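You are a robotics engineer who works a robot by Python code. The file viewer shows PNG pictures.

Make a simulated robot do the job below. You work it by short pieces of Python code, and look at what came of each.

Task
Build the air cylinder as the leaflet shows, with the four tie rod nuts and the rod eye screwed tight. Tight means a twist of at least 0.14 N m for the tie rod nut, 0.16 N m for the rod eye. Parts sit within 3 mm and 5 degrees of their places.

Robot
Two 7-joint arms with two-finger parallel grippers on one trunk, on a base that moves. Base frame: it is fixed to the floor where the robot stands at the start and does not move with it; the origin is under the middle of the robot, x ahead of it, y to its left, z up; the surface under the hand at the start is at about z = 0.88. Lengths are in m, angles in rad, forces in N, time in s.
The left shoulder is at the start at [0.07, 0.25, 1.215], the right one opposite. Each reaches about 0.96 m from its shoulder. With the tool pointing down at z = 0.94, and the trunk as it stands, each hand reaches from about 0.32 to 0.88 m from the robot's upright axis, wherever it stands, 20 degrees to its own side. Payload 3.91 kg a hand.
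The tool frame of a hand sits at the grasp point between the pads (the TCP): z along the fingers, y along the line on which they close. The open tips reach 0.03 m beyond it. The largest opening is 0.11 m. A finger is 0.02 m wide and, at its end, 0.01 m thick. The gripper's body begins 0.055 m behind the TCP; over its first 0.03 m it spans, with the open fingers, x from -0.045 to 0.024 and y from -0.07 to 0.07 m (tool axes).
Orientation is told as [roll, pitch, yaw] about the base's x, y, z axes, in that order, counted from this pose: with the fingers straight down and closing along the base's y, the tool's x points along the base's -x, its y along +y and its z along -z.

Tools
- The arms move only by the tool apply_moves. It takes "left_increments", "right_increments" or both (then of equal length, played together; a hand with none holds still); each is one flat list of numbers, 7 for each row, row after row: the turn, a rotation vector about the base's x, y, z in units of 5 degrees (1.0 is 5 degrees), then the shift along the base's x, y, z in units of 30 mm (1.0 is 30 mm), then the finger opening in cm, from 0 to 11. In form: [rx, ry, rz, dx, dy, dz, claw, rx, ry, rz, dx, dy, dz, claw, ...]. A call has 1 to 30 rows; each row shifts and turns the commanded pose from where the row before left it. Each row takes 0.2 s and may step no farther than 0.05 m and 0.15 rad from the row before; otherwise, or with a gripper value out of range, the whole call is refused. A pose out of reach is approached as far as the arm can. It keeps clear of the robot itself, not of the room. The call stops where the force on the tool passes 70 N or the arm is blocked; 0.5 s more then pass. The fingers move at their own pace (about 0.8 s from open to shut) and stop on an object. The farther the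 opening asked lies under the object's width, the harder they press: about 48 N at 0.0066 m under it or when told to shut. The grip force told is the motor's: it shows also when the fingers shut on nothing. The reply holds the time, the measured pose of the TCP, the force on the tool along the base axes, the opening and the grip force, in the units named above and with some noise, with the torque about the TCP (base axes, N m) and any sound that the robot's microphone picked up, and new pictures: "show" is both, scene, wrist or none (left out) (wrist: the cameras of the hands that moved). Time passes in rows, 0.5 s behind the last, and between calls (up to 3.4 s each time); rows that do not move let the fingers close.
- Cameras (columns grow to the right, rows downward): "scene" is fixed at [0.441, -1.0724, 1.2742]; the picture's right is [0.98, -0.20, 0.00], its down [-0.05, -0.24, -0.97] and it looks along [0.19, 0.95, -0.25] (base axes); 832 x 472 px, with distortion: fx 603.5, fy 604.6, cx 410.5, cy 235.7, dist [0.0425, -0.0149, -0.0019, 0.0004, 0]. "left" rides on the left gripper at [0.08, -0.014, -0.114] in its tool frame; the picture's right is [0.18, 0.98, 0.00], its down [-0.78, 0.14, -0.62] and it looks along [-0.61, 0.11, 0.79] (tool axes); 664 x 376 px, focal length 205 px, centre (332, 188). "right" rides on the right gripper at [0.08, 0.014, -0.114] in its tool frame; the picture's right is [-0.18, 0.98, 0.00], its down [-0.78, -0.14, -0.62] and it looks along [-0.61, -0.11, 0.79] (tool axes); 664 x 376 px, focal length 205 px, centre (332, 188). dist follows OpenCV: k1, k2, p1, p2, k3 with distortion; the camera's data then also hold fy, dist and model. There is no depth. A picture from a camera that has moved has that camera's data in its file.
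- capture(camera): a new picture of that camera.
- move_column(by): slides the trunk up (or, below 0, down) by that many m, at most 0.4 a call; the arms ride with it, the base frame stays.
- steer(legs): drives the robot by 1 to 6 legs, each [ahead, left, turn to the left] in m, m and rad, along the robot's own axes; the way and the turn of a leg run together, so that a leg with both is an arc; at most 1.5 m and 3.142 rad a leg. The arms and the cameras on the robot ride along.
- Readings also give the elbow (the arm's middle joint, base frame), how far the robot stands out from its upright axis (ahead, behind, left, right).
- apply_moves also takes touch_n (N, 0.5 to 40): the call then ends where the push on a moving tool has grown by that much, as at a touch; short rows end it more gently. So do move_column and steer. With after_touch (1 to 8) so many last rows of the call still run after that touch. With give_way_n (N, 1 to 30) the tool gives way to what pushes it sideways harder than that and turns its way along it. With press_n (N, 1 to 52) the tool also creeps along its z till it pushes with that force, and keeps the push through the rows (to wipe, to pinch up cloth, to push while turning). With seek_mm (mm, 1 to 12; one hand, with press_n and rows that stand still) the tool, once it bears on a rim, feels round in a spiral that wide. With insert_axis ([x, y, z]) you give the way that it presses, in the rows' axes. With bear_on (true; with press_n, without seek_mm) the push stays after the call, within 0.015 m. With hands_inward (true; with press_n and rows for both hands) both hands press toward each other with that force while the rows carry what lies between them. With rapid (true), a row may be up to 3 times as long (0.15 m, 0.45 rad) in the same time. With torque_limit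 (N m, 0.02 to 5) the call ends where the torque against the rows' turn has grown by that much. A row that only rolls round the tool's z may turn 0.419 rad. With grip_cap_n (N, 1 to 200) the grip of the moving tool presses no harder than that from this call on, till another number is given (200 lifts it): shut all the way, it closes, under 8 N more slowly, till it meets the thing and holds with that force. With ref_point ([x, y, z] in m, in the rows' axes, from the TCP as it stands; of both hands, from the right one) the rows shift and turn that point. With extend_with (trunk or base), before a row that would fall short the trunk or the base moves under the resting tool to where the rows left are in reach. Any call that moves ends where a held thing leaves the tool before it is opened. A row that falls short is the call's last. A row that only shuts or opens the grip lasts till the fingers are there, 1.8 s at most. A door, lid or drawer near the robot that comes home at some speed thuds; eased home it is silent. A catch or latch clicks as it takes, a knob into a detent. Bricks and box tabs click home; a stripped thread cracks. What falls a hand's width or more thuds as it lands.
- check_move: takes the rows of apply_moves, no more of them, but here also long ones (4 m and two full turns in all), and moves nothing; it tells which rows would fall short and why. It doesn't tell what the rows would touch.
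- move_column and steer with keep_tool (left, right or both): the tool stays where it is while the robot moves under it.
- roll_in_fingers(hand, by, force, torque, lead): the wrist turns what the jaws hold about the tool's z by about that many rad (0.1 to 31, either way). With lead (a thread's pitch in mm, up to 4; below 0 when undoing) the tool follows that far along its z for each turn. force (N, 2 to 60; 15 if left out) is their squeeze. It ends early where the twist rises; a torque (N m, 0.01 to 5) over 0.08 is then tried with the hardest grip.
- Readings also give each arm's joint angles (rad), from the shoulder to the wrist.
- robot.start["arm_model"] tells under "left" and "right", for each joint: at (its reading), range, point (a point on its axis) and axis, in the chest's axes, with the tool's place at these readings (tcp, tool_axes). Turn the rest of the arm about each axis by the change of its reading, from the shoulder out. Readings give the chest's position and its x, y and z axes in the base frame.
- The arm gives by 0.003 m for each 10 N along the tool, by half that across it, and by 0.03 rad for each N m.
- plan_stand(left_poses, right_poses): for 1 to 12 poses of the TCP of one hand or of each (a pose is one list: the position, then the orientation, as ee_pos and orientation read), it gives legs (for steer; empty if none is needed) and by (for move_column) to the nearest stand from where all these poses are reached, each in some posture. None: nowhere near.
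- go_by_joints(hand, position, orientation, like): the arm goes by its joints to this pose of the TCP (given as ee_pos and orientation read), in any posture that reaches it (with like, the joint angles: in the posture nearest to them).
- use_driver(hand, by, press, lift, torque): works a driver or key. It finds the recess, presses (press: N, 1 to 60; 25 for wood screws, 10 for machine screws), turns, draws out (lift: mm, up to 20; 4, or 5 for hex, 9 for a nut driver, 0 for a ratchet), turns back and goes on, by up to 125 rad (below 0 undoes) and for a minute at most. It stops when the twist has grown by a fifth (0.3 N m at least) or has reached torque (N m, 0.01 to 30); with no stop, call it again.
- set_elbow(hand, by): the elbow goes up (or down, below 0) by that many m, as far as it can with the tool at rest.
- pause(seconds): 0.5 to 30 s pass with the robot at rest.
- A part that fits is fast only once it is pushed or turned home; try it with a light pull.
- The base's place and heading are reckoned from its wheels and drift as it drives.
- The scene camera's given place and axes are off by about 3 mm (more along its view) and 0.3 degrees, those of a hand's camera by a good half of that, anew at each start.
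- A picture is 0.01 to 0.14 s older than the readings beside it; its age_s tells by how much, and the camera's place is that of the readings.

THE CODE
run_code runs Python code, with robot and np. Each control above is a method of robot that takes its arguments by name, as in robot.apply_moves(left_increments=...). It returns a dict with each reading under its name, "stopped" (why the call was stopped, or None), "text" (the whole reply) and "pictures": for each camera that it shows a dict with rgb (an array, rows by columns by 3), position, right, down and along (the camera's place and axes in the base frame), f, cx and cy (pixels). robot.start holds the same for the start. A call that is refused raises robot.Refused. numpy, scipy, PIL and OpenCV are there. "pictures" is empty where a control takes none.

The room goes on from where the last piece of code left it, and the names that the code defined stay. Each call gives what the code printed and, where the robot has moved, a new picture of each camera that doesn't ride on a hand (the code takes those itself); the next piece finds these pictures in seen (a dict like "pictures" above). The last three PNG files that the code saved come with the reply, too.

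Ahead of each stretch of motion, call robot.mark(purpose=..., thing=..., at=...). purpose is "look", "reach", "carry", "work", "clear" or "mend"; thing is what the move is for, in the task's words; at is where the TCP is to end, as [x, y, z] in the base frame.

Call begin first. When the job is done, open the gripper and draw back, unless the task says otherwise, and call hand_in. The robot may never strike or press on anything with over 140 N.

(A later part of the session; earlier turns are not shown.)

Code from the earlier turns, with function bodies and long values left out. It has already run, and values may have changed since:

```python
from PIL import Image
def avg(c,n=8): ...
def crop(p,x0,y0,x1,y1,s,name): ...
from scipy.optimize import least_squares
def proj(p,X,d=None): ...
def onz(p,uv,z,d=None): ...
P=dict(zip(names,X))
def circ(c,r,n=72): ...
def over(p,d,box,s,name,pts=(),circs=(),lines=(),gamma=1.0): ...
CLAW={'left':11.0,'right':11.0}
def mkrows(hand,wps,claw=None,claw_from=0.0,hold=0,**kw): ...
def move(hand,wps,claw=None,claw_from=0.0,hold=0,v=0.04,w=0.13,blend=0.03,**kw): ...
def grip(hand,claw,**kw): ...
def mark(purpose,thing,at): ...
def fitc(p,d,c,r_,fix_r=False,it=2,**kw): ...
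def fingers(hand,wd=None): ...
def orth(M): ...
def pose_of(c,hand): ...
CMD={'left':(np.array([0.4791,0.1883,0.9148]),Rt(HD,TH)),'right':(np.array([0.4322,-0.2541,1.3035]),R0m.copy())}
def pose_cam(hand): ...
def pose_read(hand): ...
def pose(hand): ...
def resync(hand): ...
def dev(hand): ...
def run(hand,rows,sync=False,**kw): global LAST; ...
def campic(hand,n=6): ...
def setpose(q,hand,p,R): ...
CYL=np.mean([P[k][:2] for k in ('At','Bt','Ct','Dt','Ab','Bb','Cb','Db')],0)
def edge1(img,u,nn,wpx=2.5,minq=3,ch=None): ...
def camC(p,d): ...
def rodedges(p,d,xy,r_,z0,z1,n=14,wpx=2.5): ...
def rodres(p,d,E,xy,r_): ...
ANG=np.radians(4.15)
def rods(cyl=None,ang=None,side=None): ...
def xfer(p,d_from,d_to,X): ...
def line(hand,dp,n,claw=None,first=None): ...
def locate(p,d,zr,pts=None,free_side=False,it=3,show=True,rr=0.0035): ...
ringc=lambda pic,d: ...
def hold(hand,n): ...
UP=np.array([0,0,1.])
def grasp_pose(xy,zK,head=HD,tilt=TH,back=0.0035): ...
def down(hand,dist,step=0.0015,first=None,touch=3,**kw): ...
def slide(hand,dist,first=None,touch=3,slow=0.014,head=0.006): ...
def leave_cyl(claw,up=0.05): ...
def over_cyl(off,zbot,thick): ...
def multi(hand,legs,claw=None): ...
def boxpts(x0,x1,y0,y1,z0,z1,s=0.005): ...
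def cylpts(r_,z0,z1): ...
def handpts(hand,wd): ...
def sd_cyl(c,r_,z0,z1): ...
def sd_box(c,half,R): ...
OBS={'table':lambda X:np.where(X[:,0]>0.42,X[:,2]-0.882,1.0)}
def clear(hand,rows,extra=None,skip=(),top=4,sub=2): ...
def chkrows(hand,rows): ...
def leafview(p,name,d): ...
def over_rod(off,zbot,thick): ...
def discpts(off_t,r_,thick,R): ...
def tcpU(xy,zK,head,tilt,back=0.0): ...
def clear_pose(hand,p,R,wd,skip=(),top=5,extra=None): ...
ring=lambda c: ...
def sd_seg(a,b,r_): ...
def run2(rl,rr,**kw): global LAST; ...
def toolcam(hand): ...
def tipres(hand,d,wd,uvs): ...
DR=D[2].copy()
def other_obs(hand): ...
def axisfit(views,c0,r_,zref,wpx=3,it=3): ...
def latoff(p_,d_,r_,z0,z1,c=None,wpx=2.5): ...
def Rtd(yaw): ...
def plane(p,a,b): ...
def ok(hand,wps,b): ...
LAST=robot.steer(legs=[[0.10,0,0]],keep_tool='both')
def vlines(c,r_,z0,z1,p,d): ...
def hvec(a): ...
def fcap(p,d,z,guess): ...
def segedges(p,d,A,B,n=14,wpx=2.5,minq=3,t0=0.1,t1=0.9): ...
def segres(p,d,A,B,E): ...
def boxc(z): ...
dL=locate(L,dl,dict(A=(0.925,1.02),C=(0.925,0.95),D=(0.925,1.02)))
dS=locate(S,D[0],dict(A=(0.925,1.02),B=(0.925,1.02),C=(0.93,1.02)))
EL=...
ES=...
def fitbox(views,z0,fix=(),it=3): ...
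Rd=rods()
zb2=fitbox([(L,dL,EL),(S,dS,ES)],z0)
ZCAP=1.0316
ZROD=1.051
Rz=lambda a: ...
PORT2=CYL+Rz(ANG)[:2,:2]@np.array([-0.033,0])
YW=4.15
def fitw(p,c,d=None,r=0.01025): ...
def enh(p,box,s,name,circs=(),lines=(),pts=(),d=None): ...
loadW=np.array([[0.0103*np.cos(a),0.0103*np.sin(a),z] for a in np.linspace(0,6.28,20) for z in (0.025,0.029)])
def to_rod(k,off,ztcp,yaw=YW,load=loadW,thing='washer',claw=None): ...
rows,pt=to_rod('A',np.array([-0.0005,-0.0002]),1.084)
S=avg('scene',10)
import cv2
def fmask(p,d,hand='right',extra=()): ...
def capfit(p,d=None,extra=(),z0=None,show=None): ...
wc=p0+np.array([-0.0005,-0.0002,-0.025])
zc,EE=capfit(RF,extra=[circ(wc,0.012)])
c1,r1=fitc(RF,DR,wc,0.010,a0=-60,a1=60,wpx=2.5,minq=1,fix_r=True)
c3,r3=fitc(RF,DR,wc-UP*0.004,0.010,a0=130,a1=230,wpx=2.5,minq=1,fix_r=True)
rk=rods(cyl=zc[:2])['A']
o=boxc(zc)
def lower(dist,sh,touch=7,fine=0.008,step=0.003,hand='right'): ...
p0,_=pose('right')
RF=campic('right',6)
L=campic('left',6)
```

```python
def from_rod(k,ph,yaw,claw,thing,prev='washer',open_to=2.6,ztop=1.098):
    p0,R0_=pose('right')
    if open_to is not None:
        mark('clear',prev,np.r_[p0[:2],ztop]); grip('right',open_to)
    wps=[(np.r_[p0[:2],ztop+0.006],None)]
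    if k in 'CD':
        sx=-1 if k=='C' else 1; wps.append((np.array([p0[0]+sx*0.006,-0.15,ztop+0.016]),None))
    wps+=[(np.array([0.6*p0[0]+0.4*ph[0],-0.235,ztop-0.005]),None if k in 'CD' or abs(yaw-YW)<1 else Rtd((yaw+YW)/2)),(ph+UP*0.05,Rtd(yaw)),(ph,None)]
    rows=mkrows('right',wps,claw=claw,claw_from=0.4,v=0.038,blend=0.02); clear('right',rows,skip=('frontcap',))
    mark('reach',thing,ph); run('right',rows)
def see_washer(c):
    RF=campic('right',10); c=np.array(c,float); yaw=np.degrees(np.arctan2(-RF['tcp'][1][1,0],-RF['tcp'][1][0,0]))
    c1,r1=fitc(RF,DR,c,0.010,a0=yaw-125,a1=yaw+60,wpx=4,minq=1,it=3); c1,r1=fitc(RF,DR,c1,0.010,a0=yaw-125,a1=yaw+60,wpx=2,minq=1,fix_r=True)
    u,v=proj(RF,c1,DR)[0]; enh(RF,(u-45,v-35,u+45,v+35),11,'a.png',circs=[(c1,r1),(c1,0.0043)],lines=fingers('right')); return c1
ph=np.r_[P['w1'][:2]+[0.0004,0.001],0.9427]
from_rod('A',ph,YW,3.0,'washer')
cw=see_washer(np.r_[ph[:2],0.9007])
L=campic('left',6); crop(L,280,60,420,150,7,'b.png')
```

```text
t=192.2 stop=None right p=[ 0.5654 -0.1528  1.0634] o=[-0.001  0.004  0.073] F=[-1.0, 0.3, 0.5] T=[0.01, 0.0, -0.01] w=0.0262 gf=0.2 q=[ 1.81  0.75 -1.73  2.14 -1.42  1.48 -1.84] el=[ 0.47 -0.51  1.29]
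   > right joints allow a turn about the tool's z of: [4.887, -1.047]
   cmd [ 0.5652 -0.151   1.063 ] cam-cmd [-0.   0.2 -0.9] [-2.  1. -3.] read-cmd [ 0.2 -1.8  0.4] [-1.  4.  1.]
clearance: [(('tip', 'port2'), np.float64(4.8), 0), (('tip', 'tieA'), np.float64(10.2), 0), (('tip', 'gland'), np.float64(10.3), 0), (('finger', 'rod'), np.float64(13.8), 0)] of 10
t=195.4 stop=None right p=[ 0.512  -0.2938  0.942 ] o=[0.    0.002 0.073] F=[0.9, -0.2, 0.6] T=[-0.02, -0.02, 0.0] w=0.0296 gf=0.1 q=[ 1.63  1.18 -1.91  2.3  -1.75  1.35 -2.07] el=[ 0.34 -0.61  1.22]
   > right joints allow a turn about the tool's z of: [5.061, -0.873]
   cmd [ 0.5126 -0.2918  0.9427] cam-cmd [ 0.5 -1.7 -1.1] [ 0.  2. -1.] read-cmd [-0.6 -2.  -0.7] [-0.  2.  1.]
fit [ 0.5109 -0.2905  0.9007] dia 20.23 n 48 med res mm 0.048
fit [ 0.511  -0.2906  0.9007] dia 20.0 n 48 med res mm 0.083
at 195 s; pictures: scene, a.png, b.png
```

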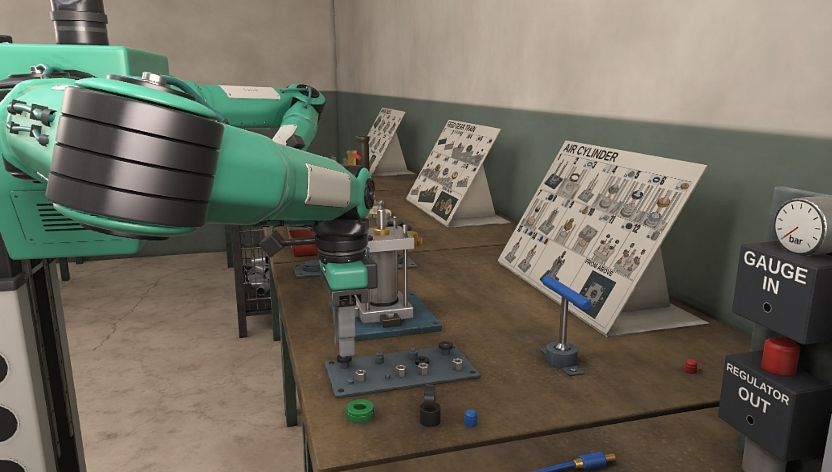

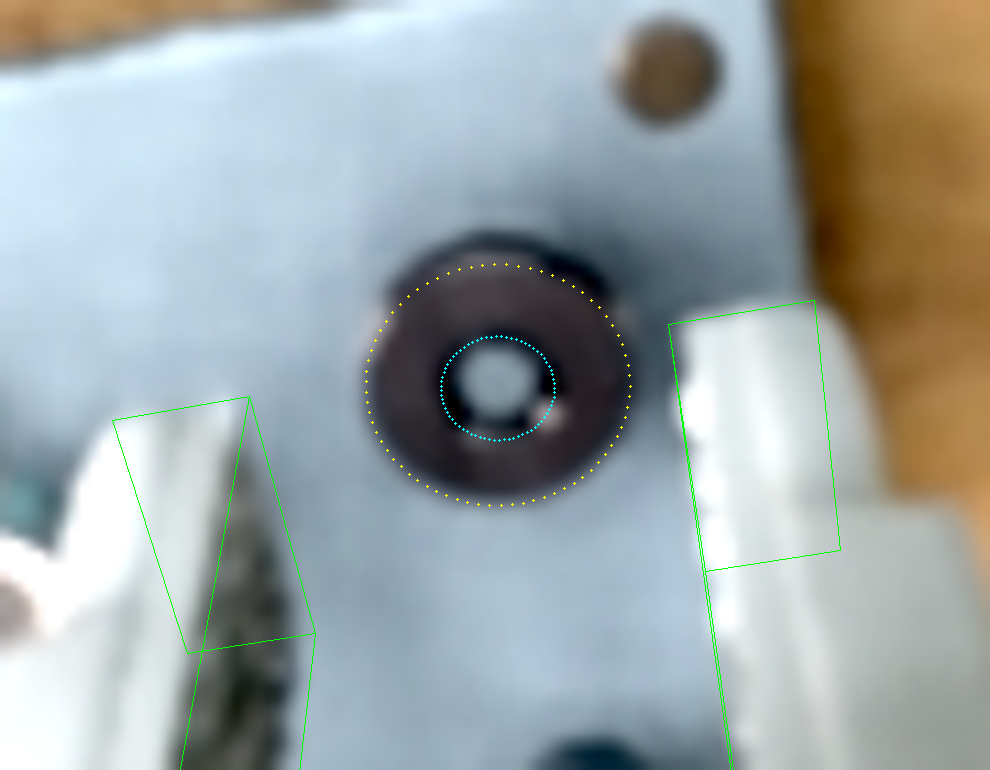

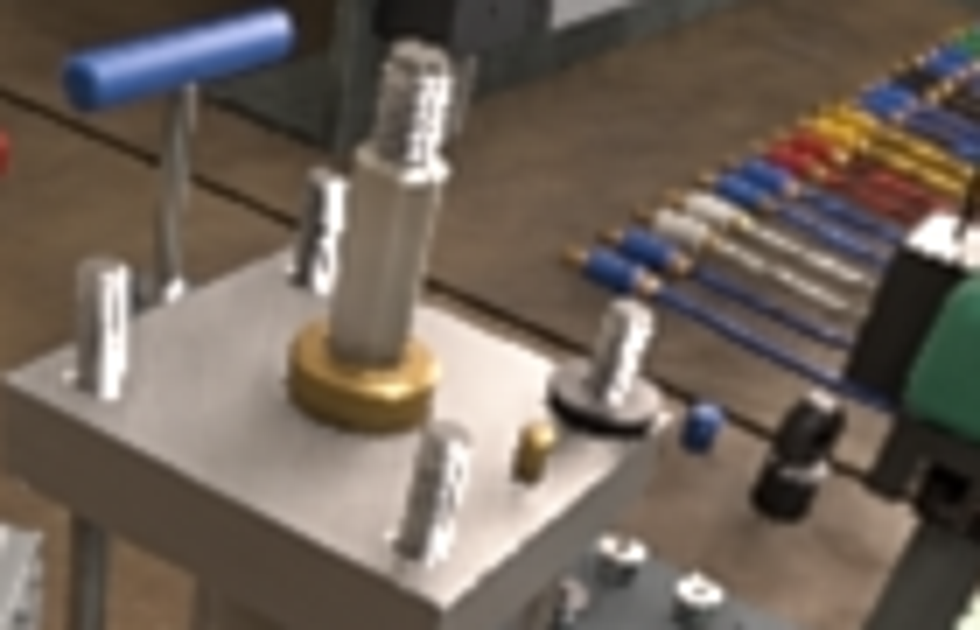

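```python
def take(c,ztcp,claw,cap,thing):
    p0,_=pose('right'); pg=np.r_[c[:2],ztcp]; mark('reach',thing,pg)
    move('right',[(np.r_[pg[:2],p0[2]-0.006],None),(pg,None)],v=0.012,blend=0.004)
    grip('right',claw,grip_cap_n=cap)
def inhand_w(RF,dz=0.025,thick=0.004):
    p0,R0_=pose('right'); yaw=np.degrees(np.arctan2(-R0_[1,0],-R0_[0,0])); wc=p0-UP*dz
    c1,_=fitc(RF,DR,wc,0.010,a0=yaw-64,a1=yaw+56,wpx=2.5,minq=1,fix_r=True,it=3)
    c3,_=fitc(RF,DR,c1-UP*thick,0.010,a0=yaw+126,a1=yaw+226,wpx=2.5,minq=1,fix_r=True)
    off=np.r_[(c1[:2]+c3[:2])/2,c1[2]]-p0; print('in hand',(off*1000).round(2),'tool',(R0_.T@off*1000).round(2)); return off
def over_tie(k,dz=0.025,rr=0.012,fn=None):
    RF=campic('right',10); p0,R0_=pose('right')
    off=inhand_w(RF,dz) if fn is None else fn(RF); wc=p0+off
    zc,EE=capfit(RF,extra=[circ(wc,rr),circ(wc-UP*0.006,rr)]+[circ(np.r_[Rd[j],ZCAP+0.004],0.0105) for j in DONE]); rk=rods(cyl=zc[:2]-[0,0.0002],ang=zc[3])[k]
    err=wc[:2]-rk; print('part - rod mm',(err*1000).round(2))
    o=boxc(zc); u,v=proj(RF,wc,DR)[0]
    over(RF,DR,(u-110,v-90,u+110,v+60),5,'a.png',circs=[(wc,0.0043)]+[(np.r_[rods(cyl=zc[:2],ang=zc[3])[j],ZCAP],0.004) for j in 'ABCD'],lines=[[o['Ct'],o['At'],o['Bt'],o['Dt'],o['Ct']]],gamma=0.8)
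    return err
DONE=['A']
take(cw,0.9257,1.2,20,'washer')
off=inhand_w(campic('right',8))
rows,pt=to_rod('C',off,1.084)
mark('carry','washer',pt); run('right',rows)
err=over_tie('C')
```

```text
t=196.6 stop=None right p=[ 0.5121 -0.2914  0.9259] o=[0.    0.002 0.074] F=[-0.8, 0.0, 0.5] T=[-0.01, 0.02, 0.02] w=0.0296 gf=0.1 q=[ 1.59  1.16 -1.92  2.29 -1.79  1.32 -2.06] el=[ 0.35 -0.61  1.21]
   > right joints allow a turn about the tool's z of: [5.061, -0.873]
   cmd [ 0.511  -0.2906  0.9257] cam-cmd [ 0.1  0.1 -0.4] [-1.  1.  1.] read-cmd [ 1.1 -0.8  0.2] [-0.  2.  2.]
t=197.6 stop=None right p=[ 0.5122 -0.2918  0.926 ] o=[-0.002  0.006  0.072] F=[0.1, -0.6, -0.3] T=[-0.01, -0.01, 0.02] w=0.0201 gf=17.4 q=[ 1.59  1.16 -1.92  2.29 -1.78  1.32 -2.06] el=[ 0.35 -0.61  1.21]
   > right joints allow a turn about the tool's z of: [5.061, -0.873]
   cmd [ 0.511  -0.2906  0.9257] cam-cmd [-0.3 -1.7 -1.2] [-0.  5. -1.] read-cmd [ 1.2 -1.2  0.3] [-2.  6. -0.]
fit [ 0.5113 -0.2904  0.9007] dia 20.0 n 47 med res mm 0.09
fit [ 0.5113 -0.2916  0.8967] dia 20.0 n 48 med res mm 0.543
in hand [  0.26  -0.38 -25.  ] tool [-0.23 -0.39 25.  ]
clearance: [(('load', 'tieC'), np.float64(7.1), 11), (('tip', 'tieC'), np.float64(7.4), 11), (('finger', 'rod'), np.float64(14.5), 11), (('tip', 'port2'), np.float64(15.4), 11)] of 12
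t=201.2 stop=None right p=[ 0.5602 -0.0874  1.0829] o=[0.004 0.005 0.072] F=[0.4, -0.1, 0.1] T=[0.01, 0.0, 0.02] w=0.0201 gf=17.0 q=[ 1.84  0.58 -1.7   2.08 -1.36  1.48 -1.74] el=[ 0.5  -0.45  1.3 ]
   > right joints allow a turn about the tool's z of: [5.236, -1.222]
   cmd [ 0.5602 -0.0871  1.084 ] cam-cmd [-0.7 -0.8 -1.5] [1. 3. 4.] read-cmd [ 0.  -0.3 -1.1] [ 4.  5. -0.]
fit [ 0.5604 -0.0869  1.059 ] dia 20.0 n 48 med res mm 0.01
fit [ 0.5599 -0.0869  1.055 ] dia 20.0 n 48 med res mm 0.092
in hand [ -0.03   0.22 -25.  ] tool [ 0.02  0.23 25.  ]
cap off [-0.71  2.02] yaw -0.04 size 86.39 [(25, 0.1), (2, 0.28), (9, 0.07), (0, None)]
part - rod mm [ 0.4  -1.24]
at 201 s; pictures: scene, a.png
```

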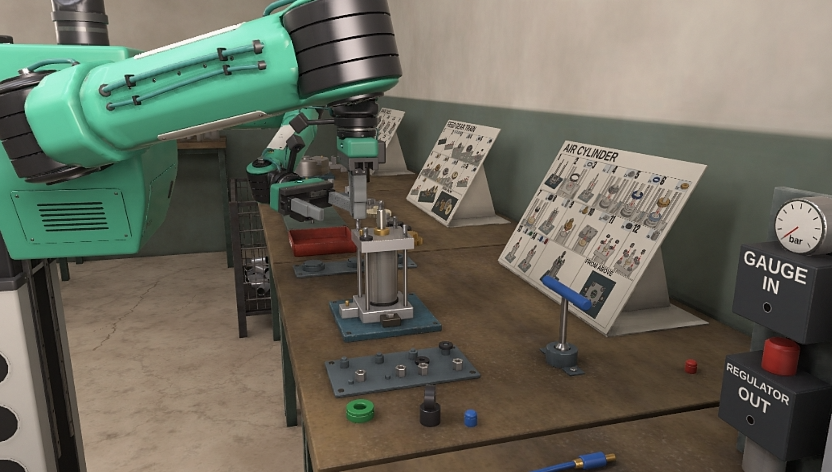

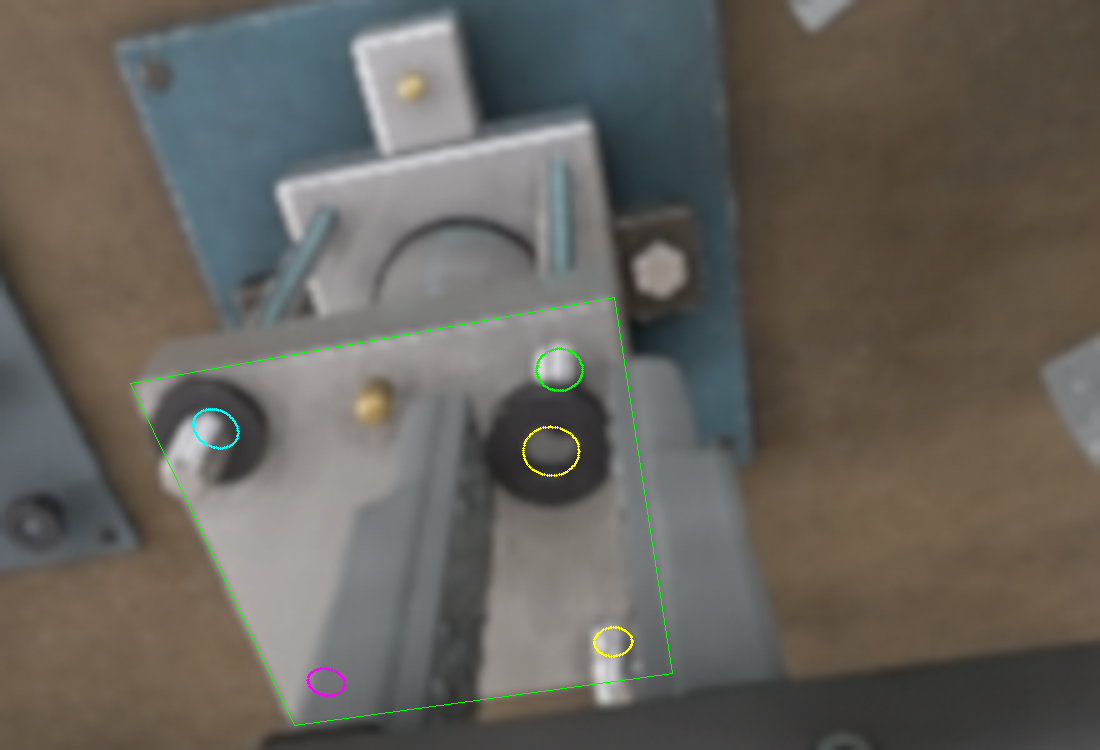

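```python
def capfit(p,d=None,extra=(),z0=None):
    d=DR if d is None else d; M=fmask(p,d,extra=list(extra)+[np.r_[circ(np.r_[Rd[k],ZCAP],0.005),circ(np.r_[Rd[k],ZROD+0.002],0.005)] for k in 'ABCD']+[np.r_[circ(np.r_[CYL,1.04],0.007),circ(np.r_[CYL,1.085],0.007)]])
    ed=[('At','Ct'),('Ct','Dt'),('At','Bt'),('Bt','Dt')]
    z=np.r_[CYL,ZCAP,ANG,0.0854,0.0177] if z0 is None else z0.copy()
    for i in range(3):
        o=boxc(z); EE=[]
        for a,b in ed:
            E=segedges(p,d,o[a],o[b],n=80,t0=0.02,t1=0.98,wpx=3.5 if i==0 else 2,minq=1.0)
            EE.append(np.array([e for e in E if 0<=e[1]<375 and not M[int(e[1]),int(e[0])]]).reshape(-1,2))
        def f(q):
            o=boxc([q[0],q[1],q[3],q[2],0.0854,0.0177]); return np.concatenate([segres(p,d,o[a],o[b],E)/0.25/np.sqrt(max(len(E),8)/8) for (a,b),E in zip(ed,EE)]+[[(q[3]-ZCAP)/0.001,(q[2]-ANG+0.002)/0.002]])
        s=least_squares(f,[z[0],z[1],z[3],z[2]],loss='soft_l1',x_scale=1e-3); q=s.x; z=np.r_[q[:2],q[3],q[2],0.0854,0.0177]
    o=boxc(z); print('cap off',((z[:2]-CYL)*1000).round(2),'yaw',np.degrees(z[3]-ANG).round(2),'dz',((z[2]-ZCAP)*1000).round(2),[(len(E),round(float(np.median(segres(p,d,o[a],o[b],E))),2) if len(E) else None) for (a,b),E in zip(ed,EE)])
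    return z,EE
def over_tie(k,dz=0.025,rr=0.011,fn=None):
    global RF
    RF=campic('right',10); p0,R0_=pose('right')
    off=inhand_w(RF,dz) if fn is None else fn(RF); wc=p0+off
    zc,EE=capfit(RF,extra=[circ(wc,rr),circ(wc-UP*0.005,rr)]+[circ(np.r_[Rd[j],ZCAP+0.004],0.0105) for j in DONE]); RR=rods(cyl=zc[:2]-[0,0.0002],ang=zc[3]); rk=RR[k]
    err=wc[:2]-rk; print('part - rod mm',(err*1000).round(2))
    o=boxc(zc); u,v=proj(RF,wc,DR)[0]; kw=dict(circs=[(wc,0.0043)]+[(np.r_[RR[j],zc[2]],0.004) for j in 'ABCD'],lines=[[o['Ct'],o['At'],o['Bt'],o['Dt'],o['Ct']]])
    a=over(RF,DR,(u-100,v-90,u+100,v+60),4.5,None,gamma=0.8,**kw); b=over(RF,DR,(u-24,v-42,u+24,v+18),11.25,None,gamma=0.8,**kw)
    im=Image.new('RGB',(a.width+b.width,a.height)); im.paste(a,(0,0)); im.paste(b,(a.width,0)); im.save('a.png')
    return err
err=over_tie('C')
```

```text
fit [ 0.5604 -0.0869  1.059 ] dia 20.0 n 48 med res mm 0.003
fit [ 0.5599 -0.0868  1.055 ] dia 20.0 n 48 med res mm 0.097
in hand [ -0.03   0.23 -25.  ] tool [ 0.02  0.23 25.  ]
cap off [-2.03  2.45] yaw -0.08 dz 2.01 [(67, 0.01), (6, 0.05), (23, 0.01), (0, None)]
part - rod mm [ 1.7  -1.69]
at 201 s; pictures: a.png
```

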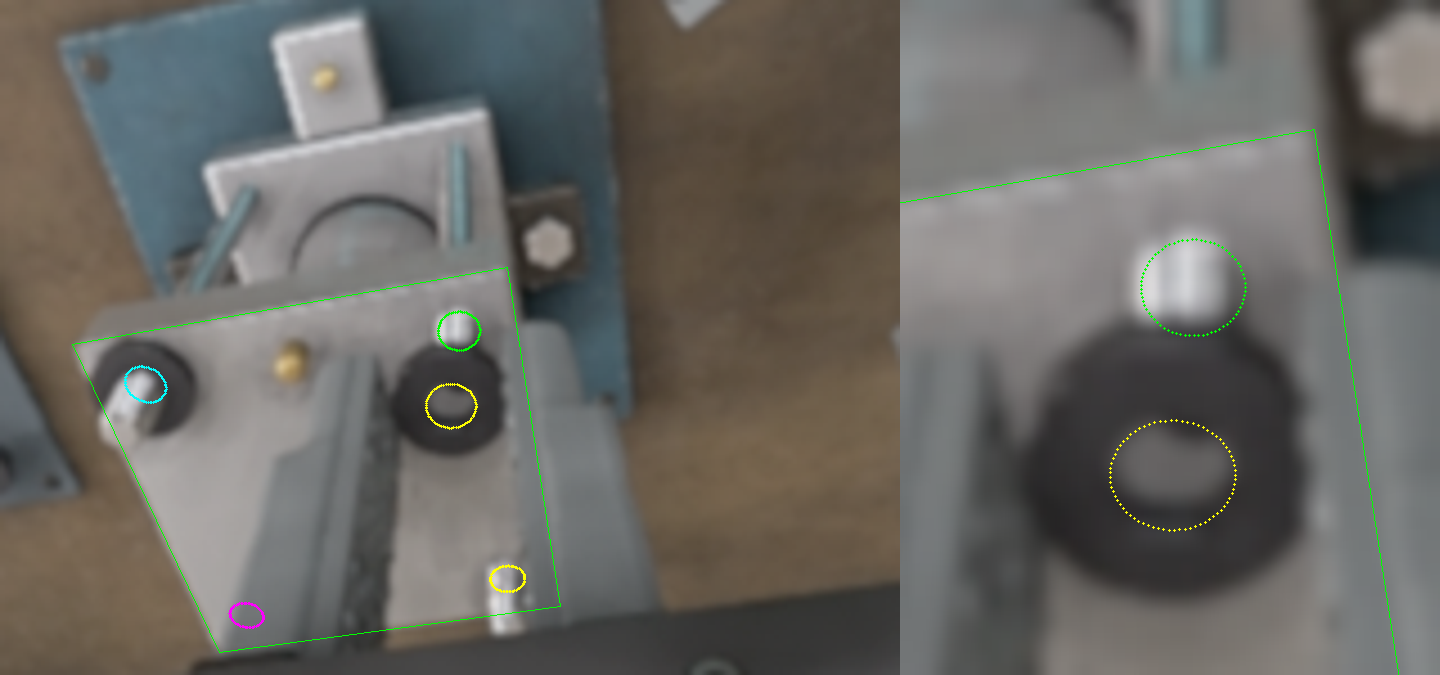

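```python
p0,_=pose('right'); mark('carry','washer',p0-UP*0.0205)
lower(0.0205,[-0.0009,0.0013])
RF=campic('right',6); crop(RF,260,90,400,220,6,'a.png')
```

```text
t=203.7 stop=None right p=[ 0.5589 -0.0865  1.0643] o=[0.001 0.005 0.071] F=[-0.8, 0.8, 0.1] T=[-0.01, -0.02, 0.03] w=0.0201 gf=17.2 q=[ 1.81  0.58 -1.72  2.09 -1.41  1.46 -1.72] el=[ 0.51 -0.45  1.29]
   > right joints allow a turn about the tool's z of: [5.236, -1.222]
   cmd [ 0.5593 -0.0858  1.0635] cam-cmd [ 0.7 -0.6 -0.6] [-0.  4.  0.] read-cmd [-0.4 -0.7  0.8] [ 1.  5. -1.]
   went down 20.5 mm; cmd [ 0.5593 -0.0858  1.0635]
at 204 s; pictures: scene, a.png
```

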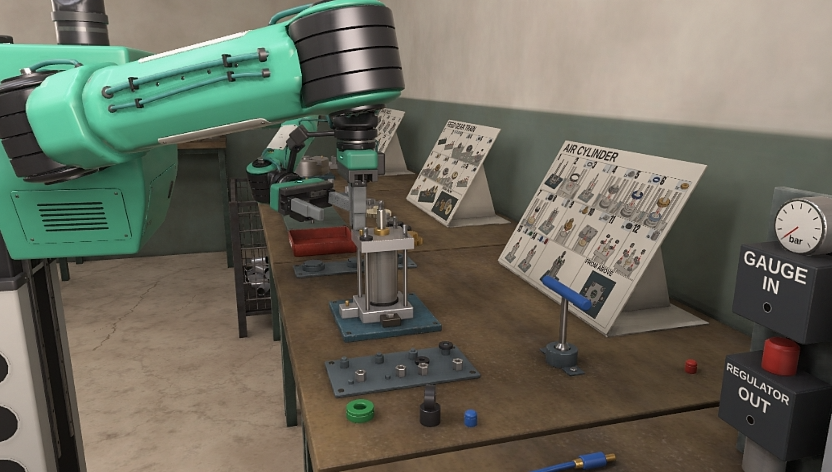

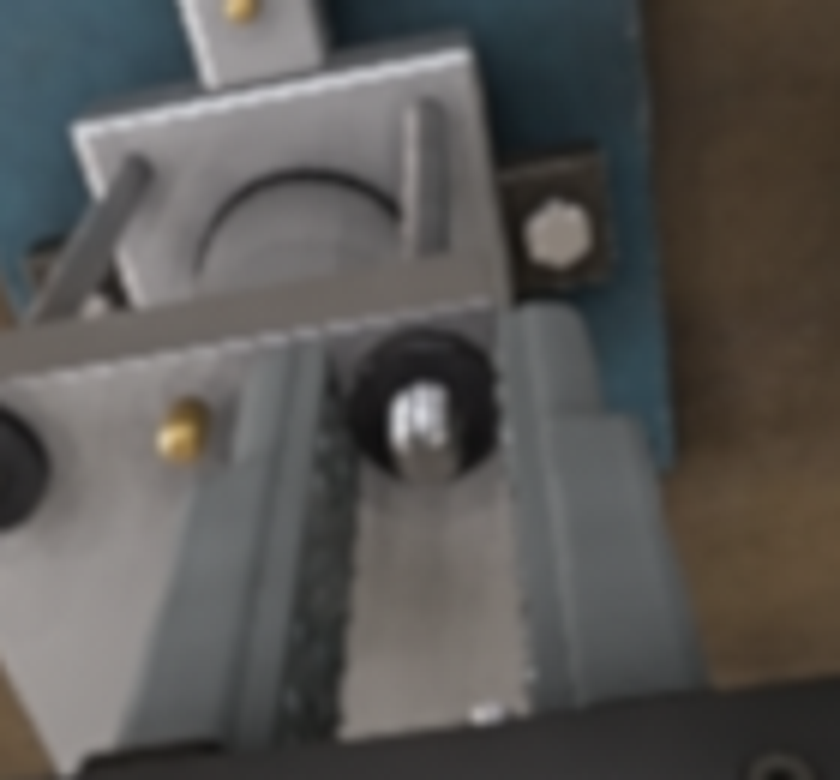

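```python
DONE.append('C')
ph=np.r_[P['w4'][:2]+[0.0,0.0015],0.9427]
from_rod('C',ph,YW,3.0,'washer')
cw=see_washer(np.r_[ph[:2],0.9007])
L=campic('left',6); crop(L,280,60,420,150,7,'b.png')
```

```text
t=204.9 stop=None right p=[ 0.5577 -0.0864  1.0631] o=[-0.003  0.001  0.072] F=[0.4, -0.7, 0.4] T=[0.02, -0.01, 0.02] w=0.0261 gf=0.1 q=[ 1.81  0.58 -1.72  2.1  -1.41  1.46 -1.72] el=[ 0.51 -0.45  1.29]
   > right joints allow a turn about the tool's z of: [5.236, -1.222]
   cmd [ 0.5593 -0.0858  1.0635] cam-cmd [-0.4  0.9 -1.2] [-1. -2. -0.] read-cmd [-1.6 -0.6 -0.4] [-3.  1. -0.]
clearance: [(('tip', 'port2'), np.float64(6.6), 0), (('tip', 'tieC'), np.float64(8.3), 0), (('tip', 'gland'), np.float64(12.0), 0), (('finger', 'rod'), np.float64(15.0), 0)] of 12
t=208.5 stop=None right p=[ 0.6601 -0.2826  0.943 ] o=[ 0.003 -0.002  0.073] F=[0.5, 0.6, -0.3] T=[-0.01, 0.0, 0.03] w=0.0302 gf=0.3 q=[ 1.61  0.93 -1.84  1.85 -1.62  1.33 -2.29] el=[ 0.43 -0.56  1.22]
   > right joints allow a turn about the tool's z of: [5.236, -0.698]
   cmd [ 0.661  -0.281   0.9427] cam-cmd [ 0.3 -0.2 -0.5] [ 4. -5.  2.] read-cmd [-0.9 -1.6  0.3] [ 3. -2.  1.]
fit [ 0.6603 -0.2805  0.9007] dia 20.15 n 48 med res mm 0.091
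fit [ 0.6604 -0.2806  0.9007] dia 20.0 n 48 med res mm 0.084
at 208 s; pictures: scene, a.png, b.png
```

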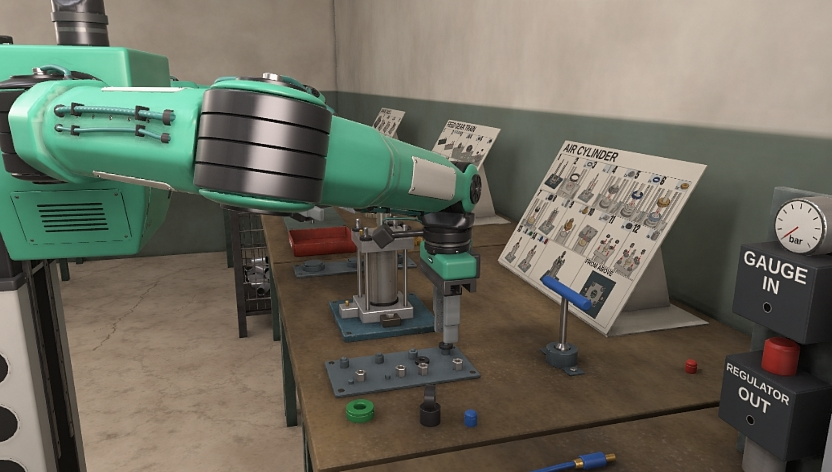

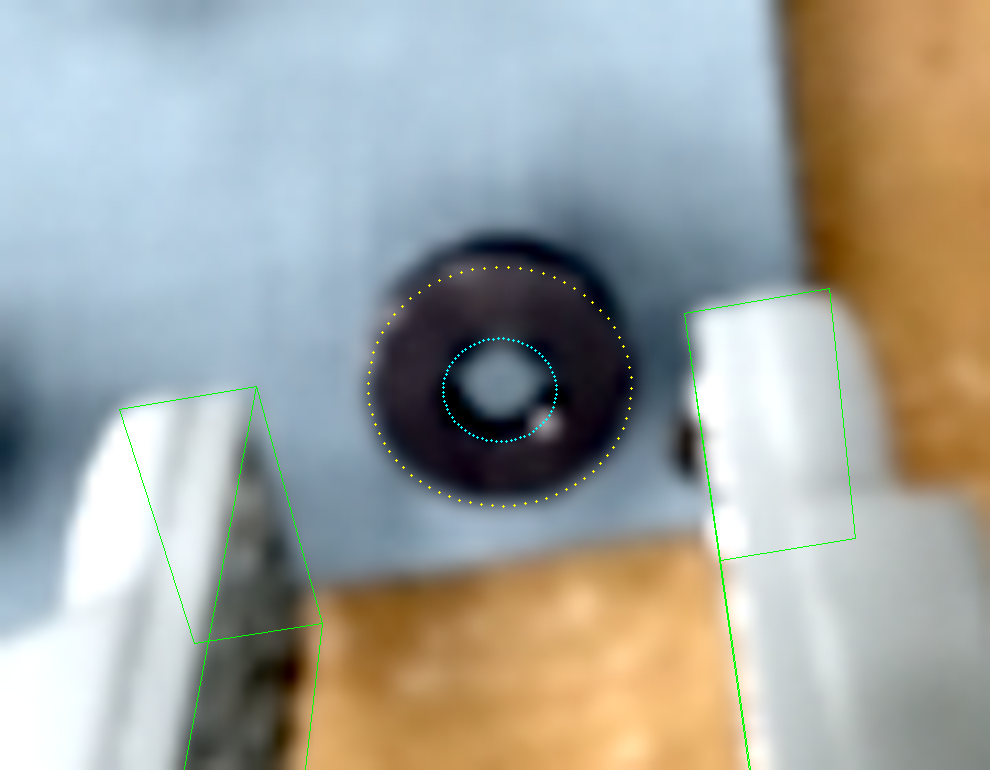

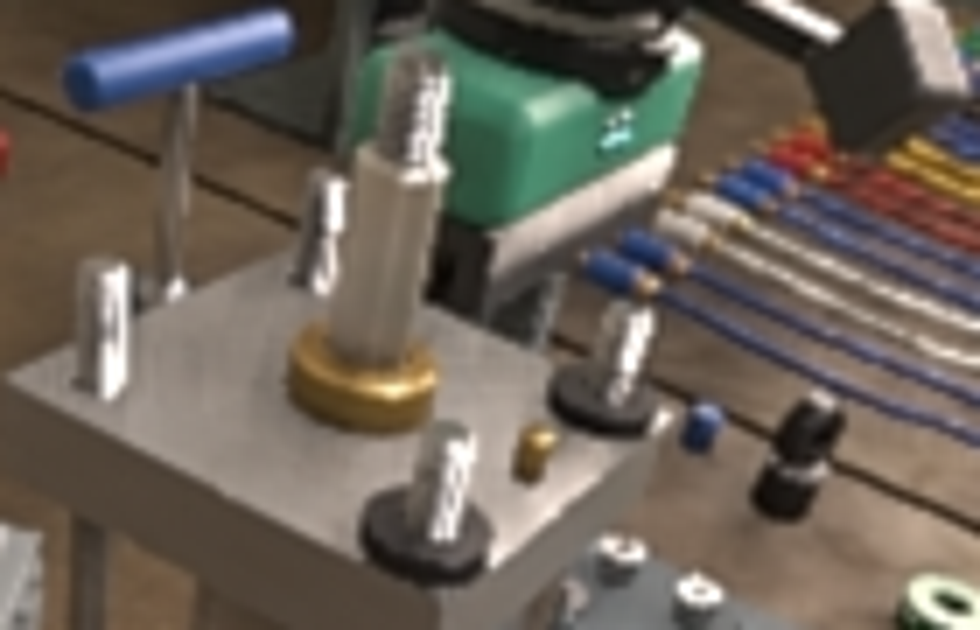

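```python
take(cw,0.9257,1.2,20,'washer')
off=inhand_w(campic('right',8))
rows,pt=to_rod('D',np.array([0.0003,-0.0005,0]),1.084)
mark('carry','washer',pt); run('right',rows)
err=over_tie('D')
```

```text
t=209.7 stop=None right p=[ 0.6602 -0.2811  0.9259] o=[ 0.003 -0.002  0.073] F=[0.0, -0.4, -0.8] T=[0.03, 0.0, 0.01] w=0.0302 gf=0.1 q=[ 1.59  0.92 -1.86  1.84 -1.64  1.3  -2.28] el=[ 0.42 -0.56  1.22]
   > right joints allow a turn about the tool's z of: [5.236, -0.698]
   cmd [ 0.6604 -0.2806  0.9257] cam-cmd [0.7 0.1 0.6] [ 3. -4. -1.] read-cmd [-0.2 -0.5  0.2] [ 3. -2.  1.]
t=210.6 stop=None right p=[ 0.6606 -0.2812  0.9256] o=[0.004 0.001 0.072] F=[0.6, 0.1, 0.0] T=[0.01, 0.01, 0.01] w=0.0201 gf=17.4 q=[ 1.59  0.92 -1.86  1.84 -1.63  1.3  -2.28] el=[ 0.43 -0.56  1.22]
   > right joints allow a turn about the tool's z of: [5.236, -0.698]
   cmd [ 0.6604 -0.2806  0.9257] cam-cmd [ 0.5  0.5 -1.7] [ 4.  0. -0.] read-cmd [ 0.2 -0.6 -0.1] [ 4.  1. -0.]
fit [ 0.6604 -0.2802  0.9007] dia 20.0 n 46 med res mm 0.093
fit [ 0.6592 -0.2807  0.8967] dia 20.0 n 43 med res mm 0.097
in hand [ -0.62   0.1  -25.  ] tool [ 0.62  0.15 25.  ]
clearance: [(('load', 'tieD'), np.float64(7.0), 11), (('tip', 'tieD'), np.float64(7.2), 11), (('finger', 'rod'), np.float64(14.0), 11), (('tip', 'rod'), np.float64(14.2), 8)] of 12
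t=214.1 stop=None right p=[ 0.624  -0.0836  1.0838] o=[0.004 0.001 0.072] F=[-0.1, 0.0, -0.1] T=[-0.01, -0.05, 0.01] w=0.0201 gf=17.5 q=[ 1.81  0.54 -1.7   1.89 -1.38  1.49 -1.88] el=[ 0.51 -0.44  1.3 ]
   > right joints allow a turn about the tool's z of: [5.236, -1.047]
   cmd [ 0.6237 -0.0824  1.084 ] cam-cmd [ 1.2  0.9 -1.3] [ 3. -0.  0.] read-cmd [ 0.3 -1.2 -0.2] [ 4.  1. -0.]
fit [ 0.6234 -0.0822  1.059 ] dia 20.0 n 48 med res mm 0.09
fit [ 0.623  -0.0822  1.055 ] dia 20.0 n 48 med res mm 0.144
in hand [ -0.46   0.2  -25.  ] tool [ 0.44  0.23 25.  ]
cap off [-1.63  1.41] yaw -0.1 dz 0.26 [(39, -0.13), (59, -0.12), (47, -0.14), (21, 0.23)]
part - rod mm [ 0.82 -0.46]
at 214 s; pictures: scene, a.png
```

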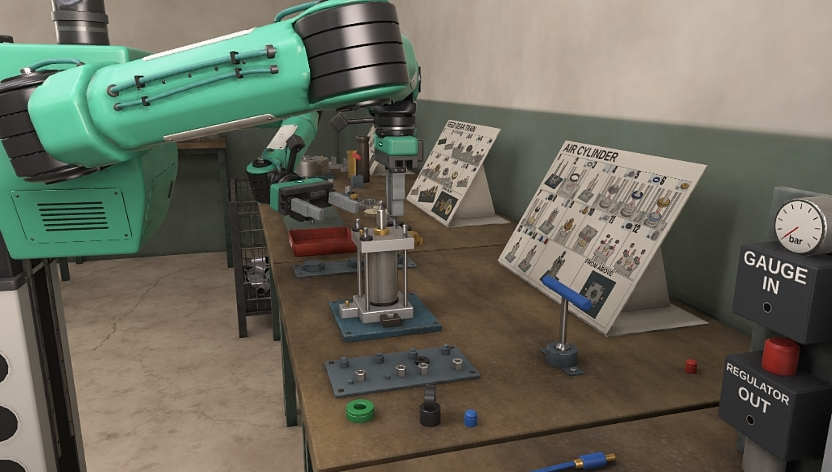

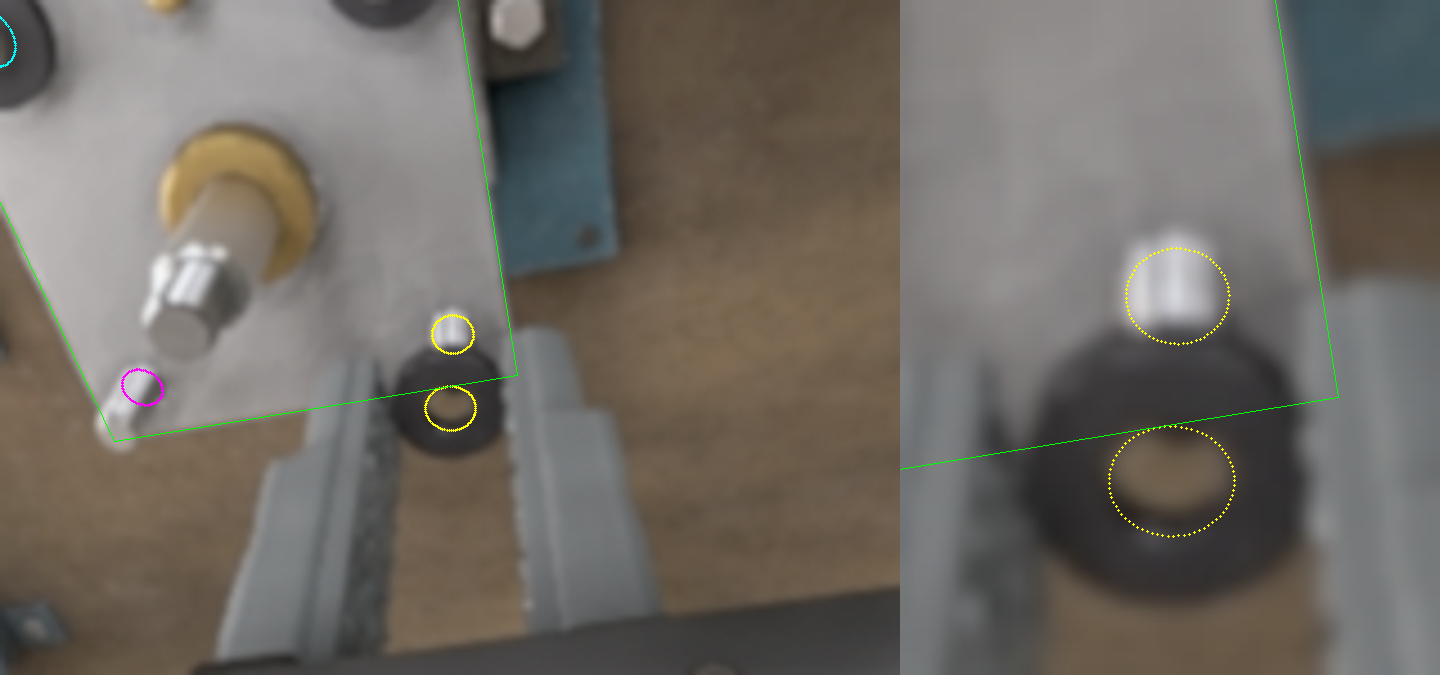

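```python
p0,_=pose('right'); mark('carry','washer',p0-UP*0.0208)
lower(0.0208,[-0.0008,0.0004])
RF=campic('right',6); crop(RF,260,90,400,220,6,'c.png')
if not LAST['stopped']:
    DONE.append('D')
    ph=np.r_[P['w3'][:2]+[0.0,0.001],0.8905+0.022+0.03]
    from_rod('D',ph,-61,2.9,'washer')
    cw=see_washer(np.r_[ph[:2],0.8905])
    L=campic('left',6); crop(L,280,60,420,150,7,'b.png')
```

```text
t=216.7 stop=None right p=[ 0.6221 -0.0831  1.0631] o=[ 0.006 -0.001  0.072] F=[1.3, 1.4, -0.3] T=[0.07, -0.01, 0.01] w=0.0201 gf=17.6 q=[ 1.78  0.54 -1.72  1.9  -1.41  1.47 -1.87] el=[ 0.51 -0.44  1.29]
   > right joints allow a turn about the tool's z of: [5.236, -1.047]
   cmd [ 0.6229 -0.082   1.0632] cam-cmd [0.6 0.5 0.3] [ 5.  2. -1.] read-cmd [-0.8 -1.1 -0.1] [ 6. -1. -0.]
   went down 20.8 mm; cmd [ 0.6229 -0.082   1.0632]
t=217.3 stop=None right p=[ 0.6224 -0.0822  1.0628] o=[-0.005  0.003  0.071] F=[0.2, -0.2, -0.9] T=[0.03, -0.02, 0.0] w=0.0262 gf=0.1 q=[ 1.78  0.53 -1.72  1.9  -1.41  1.48 -1.87] el=[ 0.51 -0.44  1.29]
   > right joints allow a turn about the tool's z of: [5.236, -1.047]
   cmd [ 0.6229 -0.082   1.0632] cam-cmd [-0.3  0.2 -0.5] [-4.  0. -0.] read-cmd [-0.5 -0.2 -0.4] [-5.  3. -1.]
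clearance: [(('tip', 'tieD'), np.float64(9.1), 0), (('tip', 'gland'), np.float64(9.8), 0), (('finger', 'rod'), np.float64(12.9), 0), (('tip', 'rod'), np.float64(14.1), 3)] of 18
t=221.9 stop=None right p=[ 0.6204 -0.3017  0.9421] o=[-0.001  0.002 -1.064] F=[0.4, 0.2, 0.3] T=[-0.01, 0.03, -0.03] w=0.0293 gf=0.1 q=[ 1.65  1.02 -1.89  1.97 -1.63  1.32 -1.13] el=[ 0.39 -0.58  1.23]
   > right joints allow a turn about the tool's z of: [4.014, -1.745]
   cmd [ 0.6209 -0.3025  0.9425] cam-cmd [ 0.9  2.  -2.1] [ 2.  3. -0.] read-cmd [-0.5  0.8 -0.4] [1. 2. 1.]
fit [ 0.624  -0.2919  0.8905] dia 33.76 n 44 med res mm 1.127
fit [ 0.625  -0.2929  0.8905] dia 20.0 n 33 med res mm 0.675
at 222 s; pictures: scene, c.png, a.png, b.png
```

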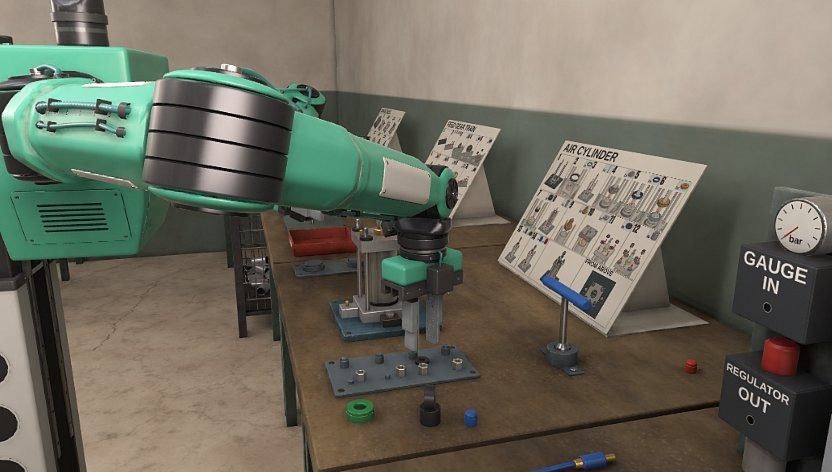

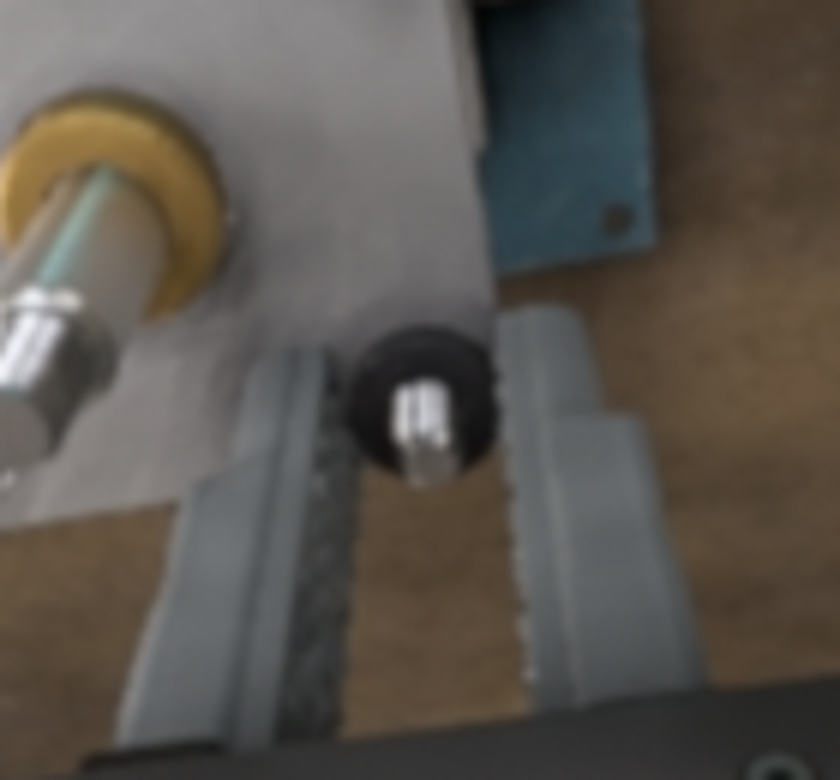

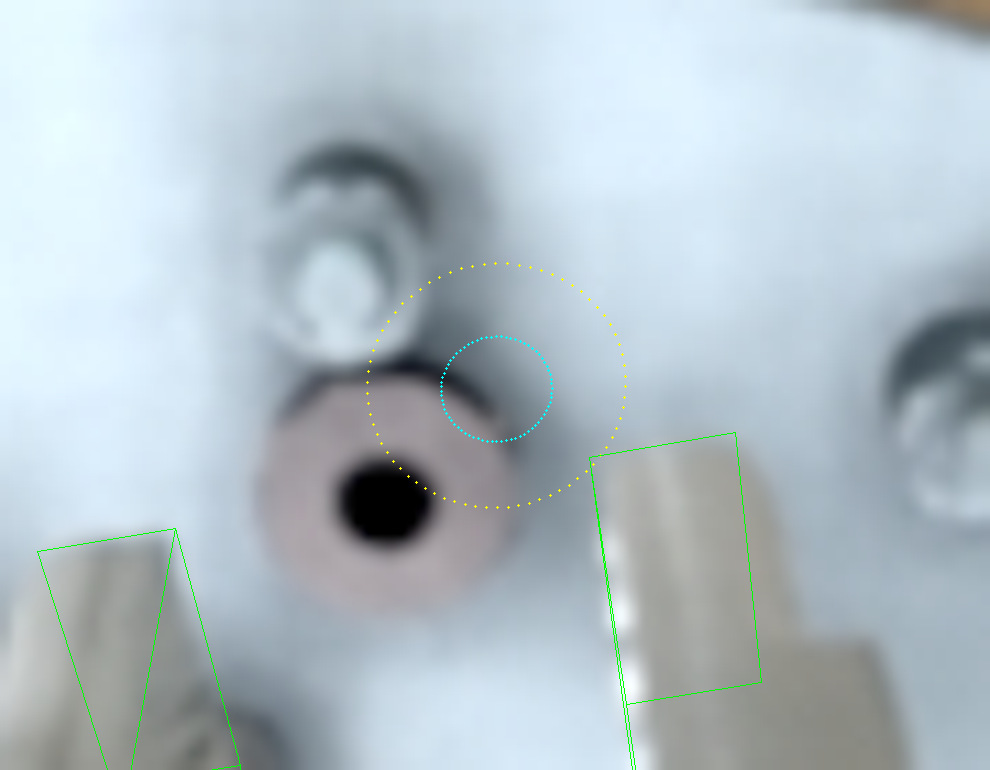

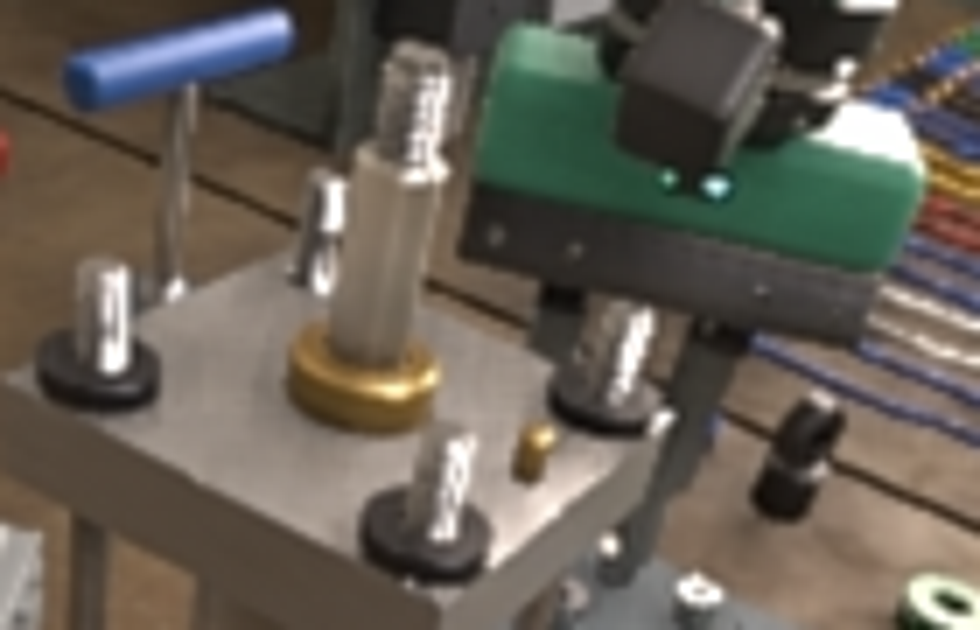

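```python
RF=campic('right',10)
cw,rw=fitc(RF,DR,np.r_[ph[:2],0.8905],0.004,wpx=4,it=3,sign=1)
u,v=proj(RF,cw,DR)[0]
post=onz(RF,(u+(338-386)/11,v+(288-503)/11),0.9005,DR); print('post',post)
for k in ('n1','n2','n3','n4'): OBS[k]=sd_cyl(P[k]+[0,0.0015,0],0.008,0.885,0.898)
OBS['post3']=sd_cyl(post,0.0065,0.885,0.9005)
print(clear_pose('right',np.r_[cw[:2],0.9176],Rtd(-61),0.029,top=7))
enh(RF,(u-55,v-45,u+55,v+45),9,'a.png',circs=[(cw,rw),(cw,0.010),(post,0.003)],lines=fingers('right'),pts=[P['n3']])
```

```text
fit [ 0.6198 -0.3047  0.8905] dia 7.63 n 48 med res mm 0.009
post [ 0.6101 -0.2852  0.9005]
[(5.5, 'tip', 'n3'), (5.6, 'tip', 'table'), (11.6, 'tip', 'n2'), (12.3, 'tip', 'post3'), (17.2, 'finger', 'n2'), (17.2, 'finger', 'n3'), (18.3, 'finger', 'post3')]
at 222 s; pictures: a.png
```

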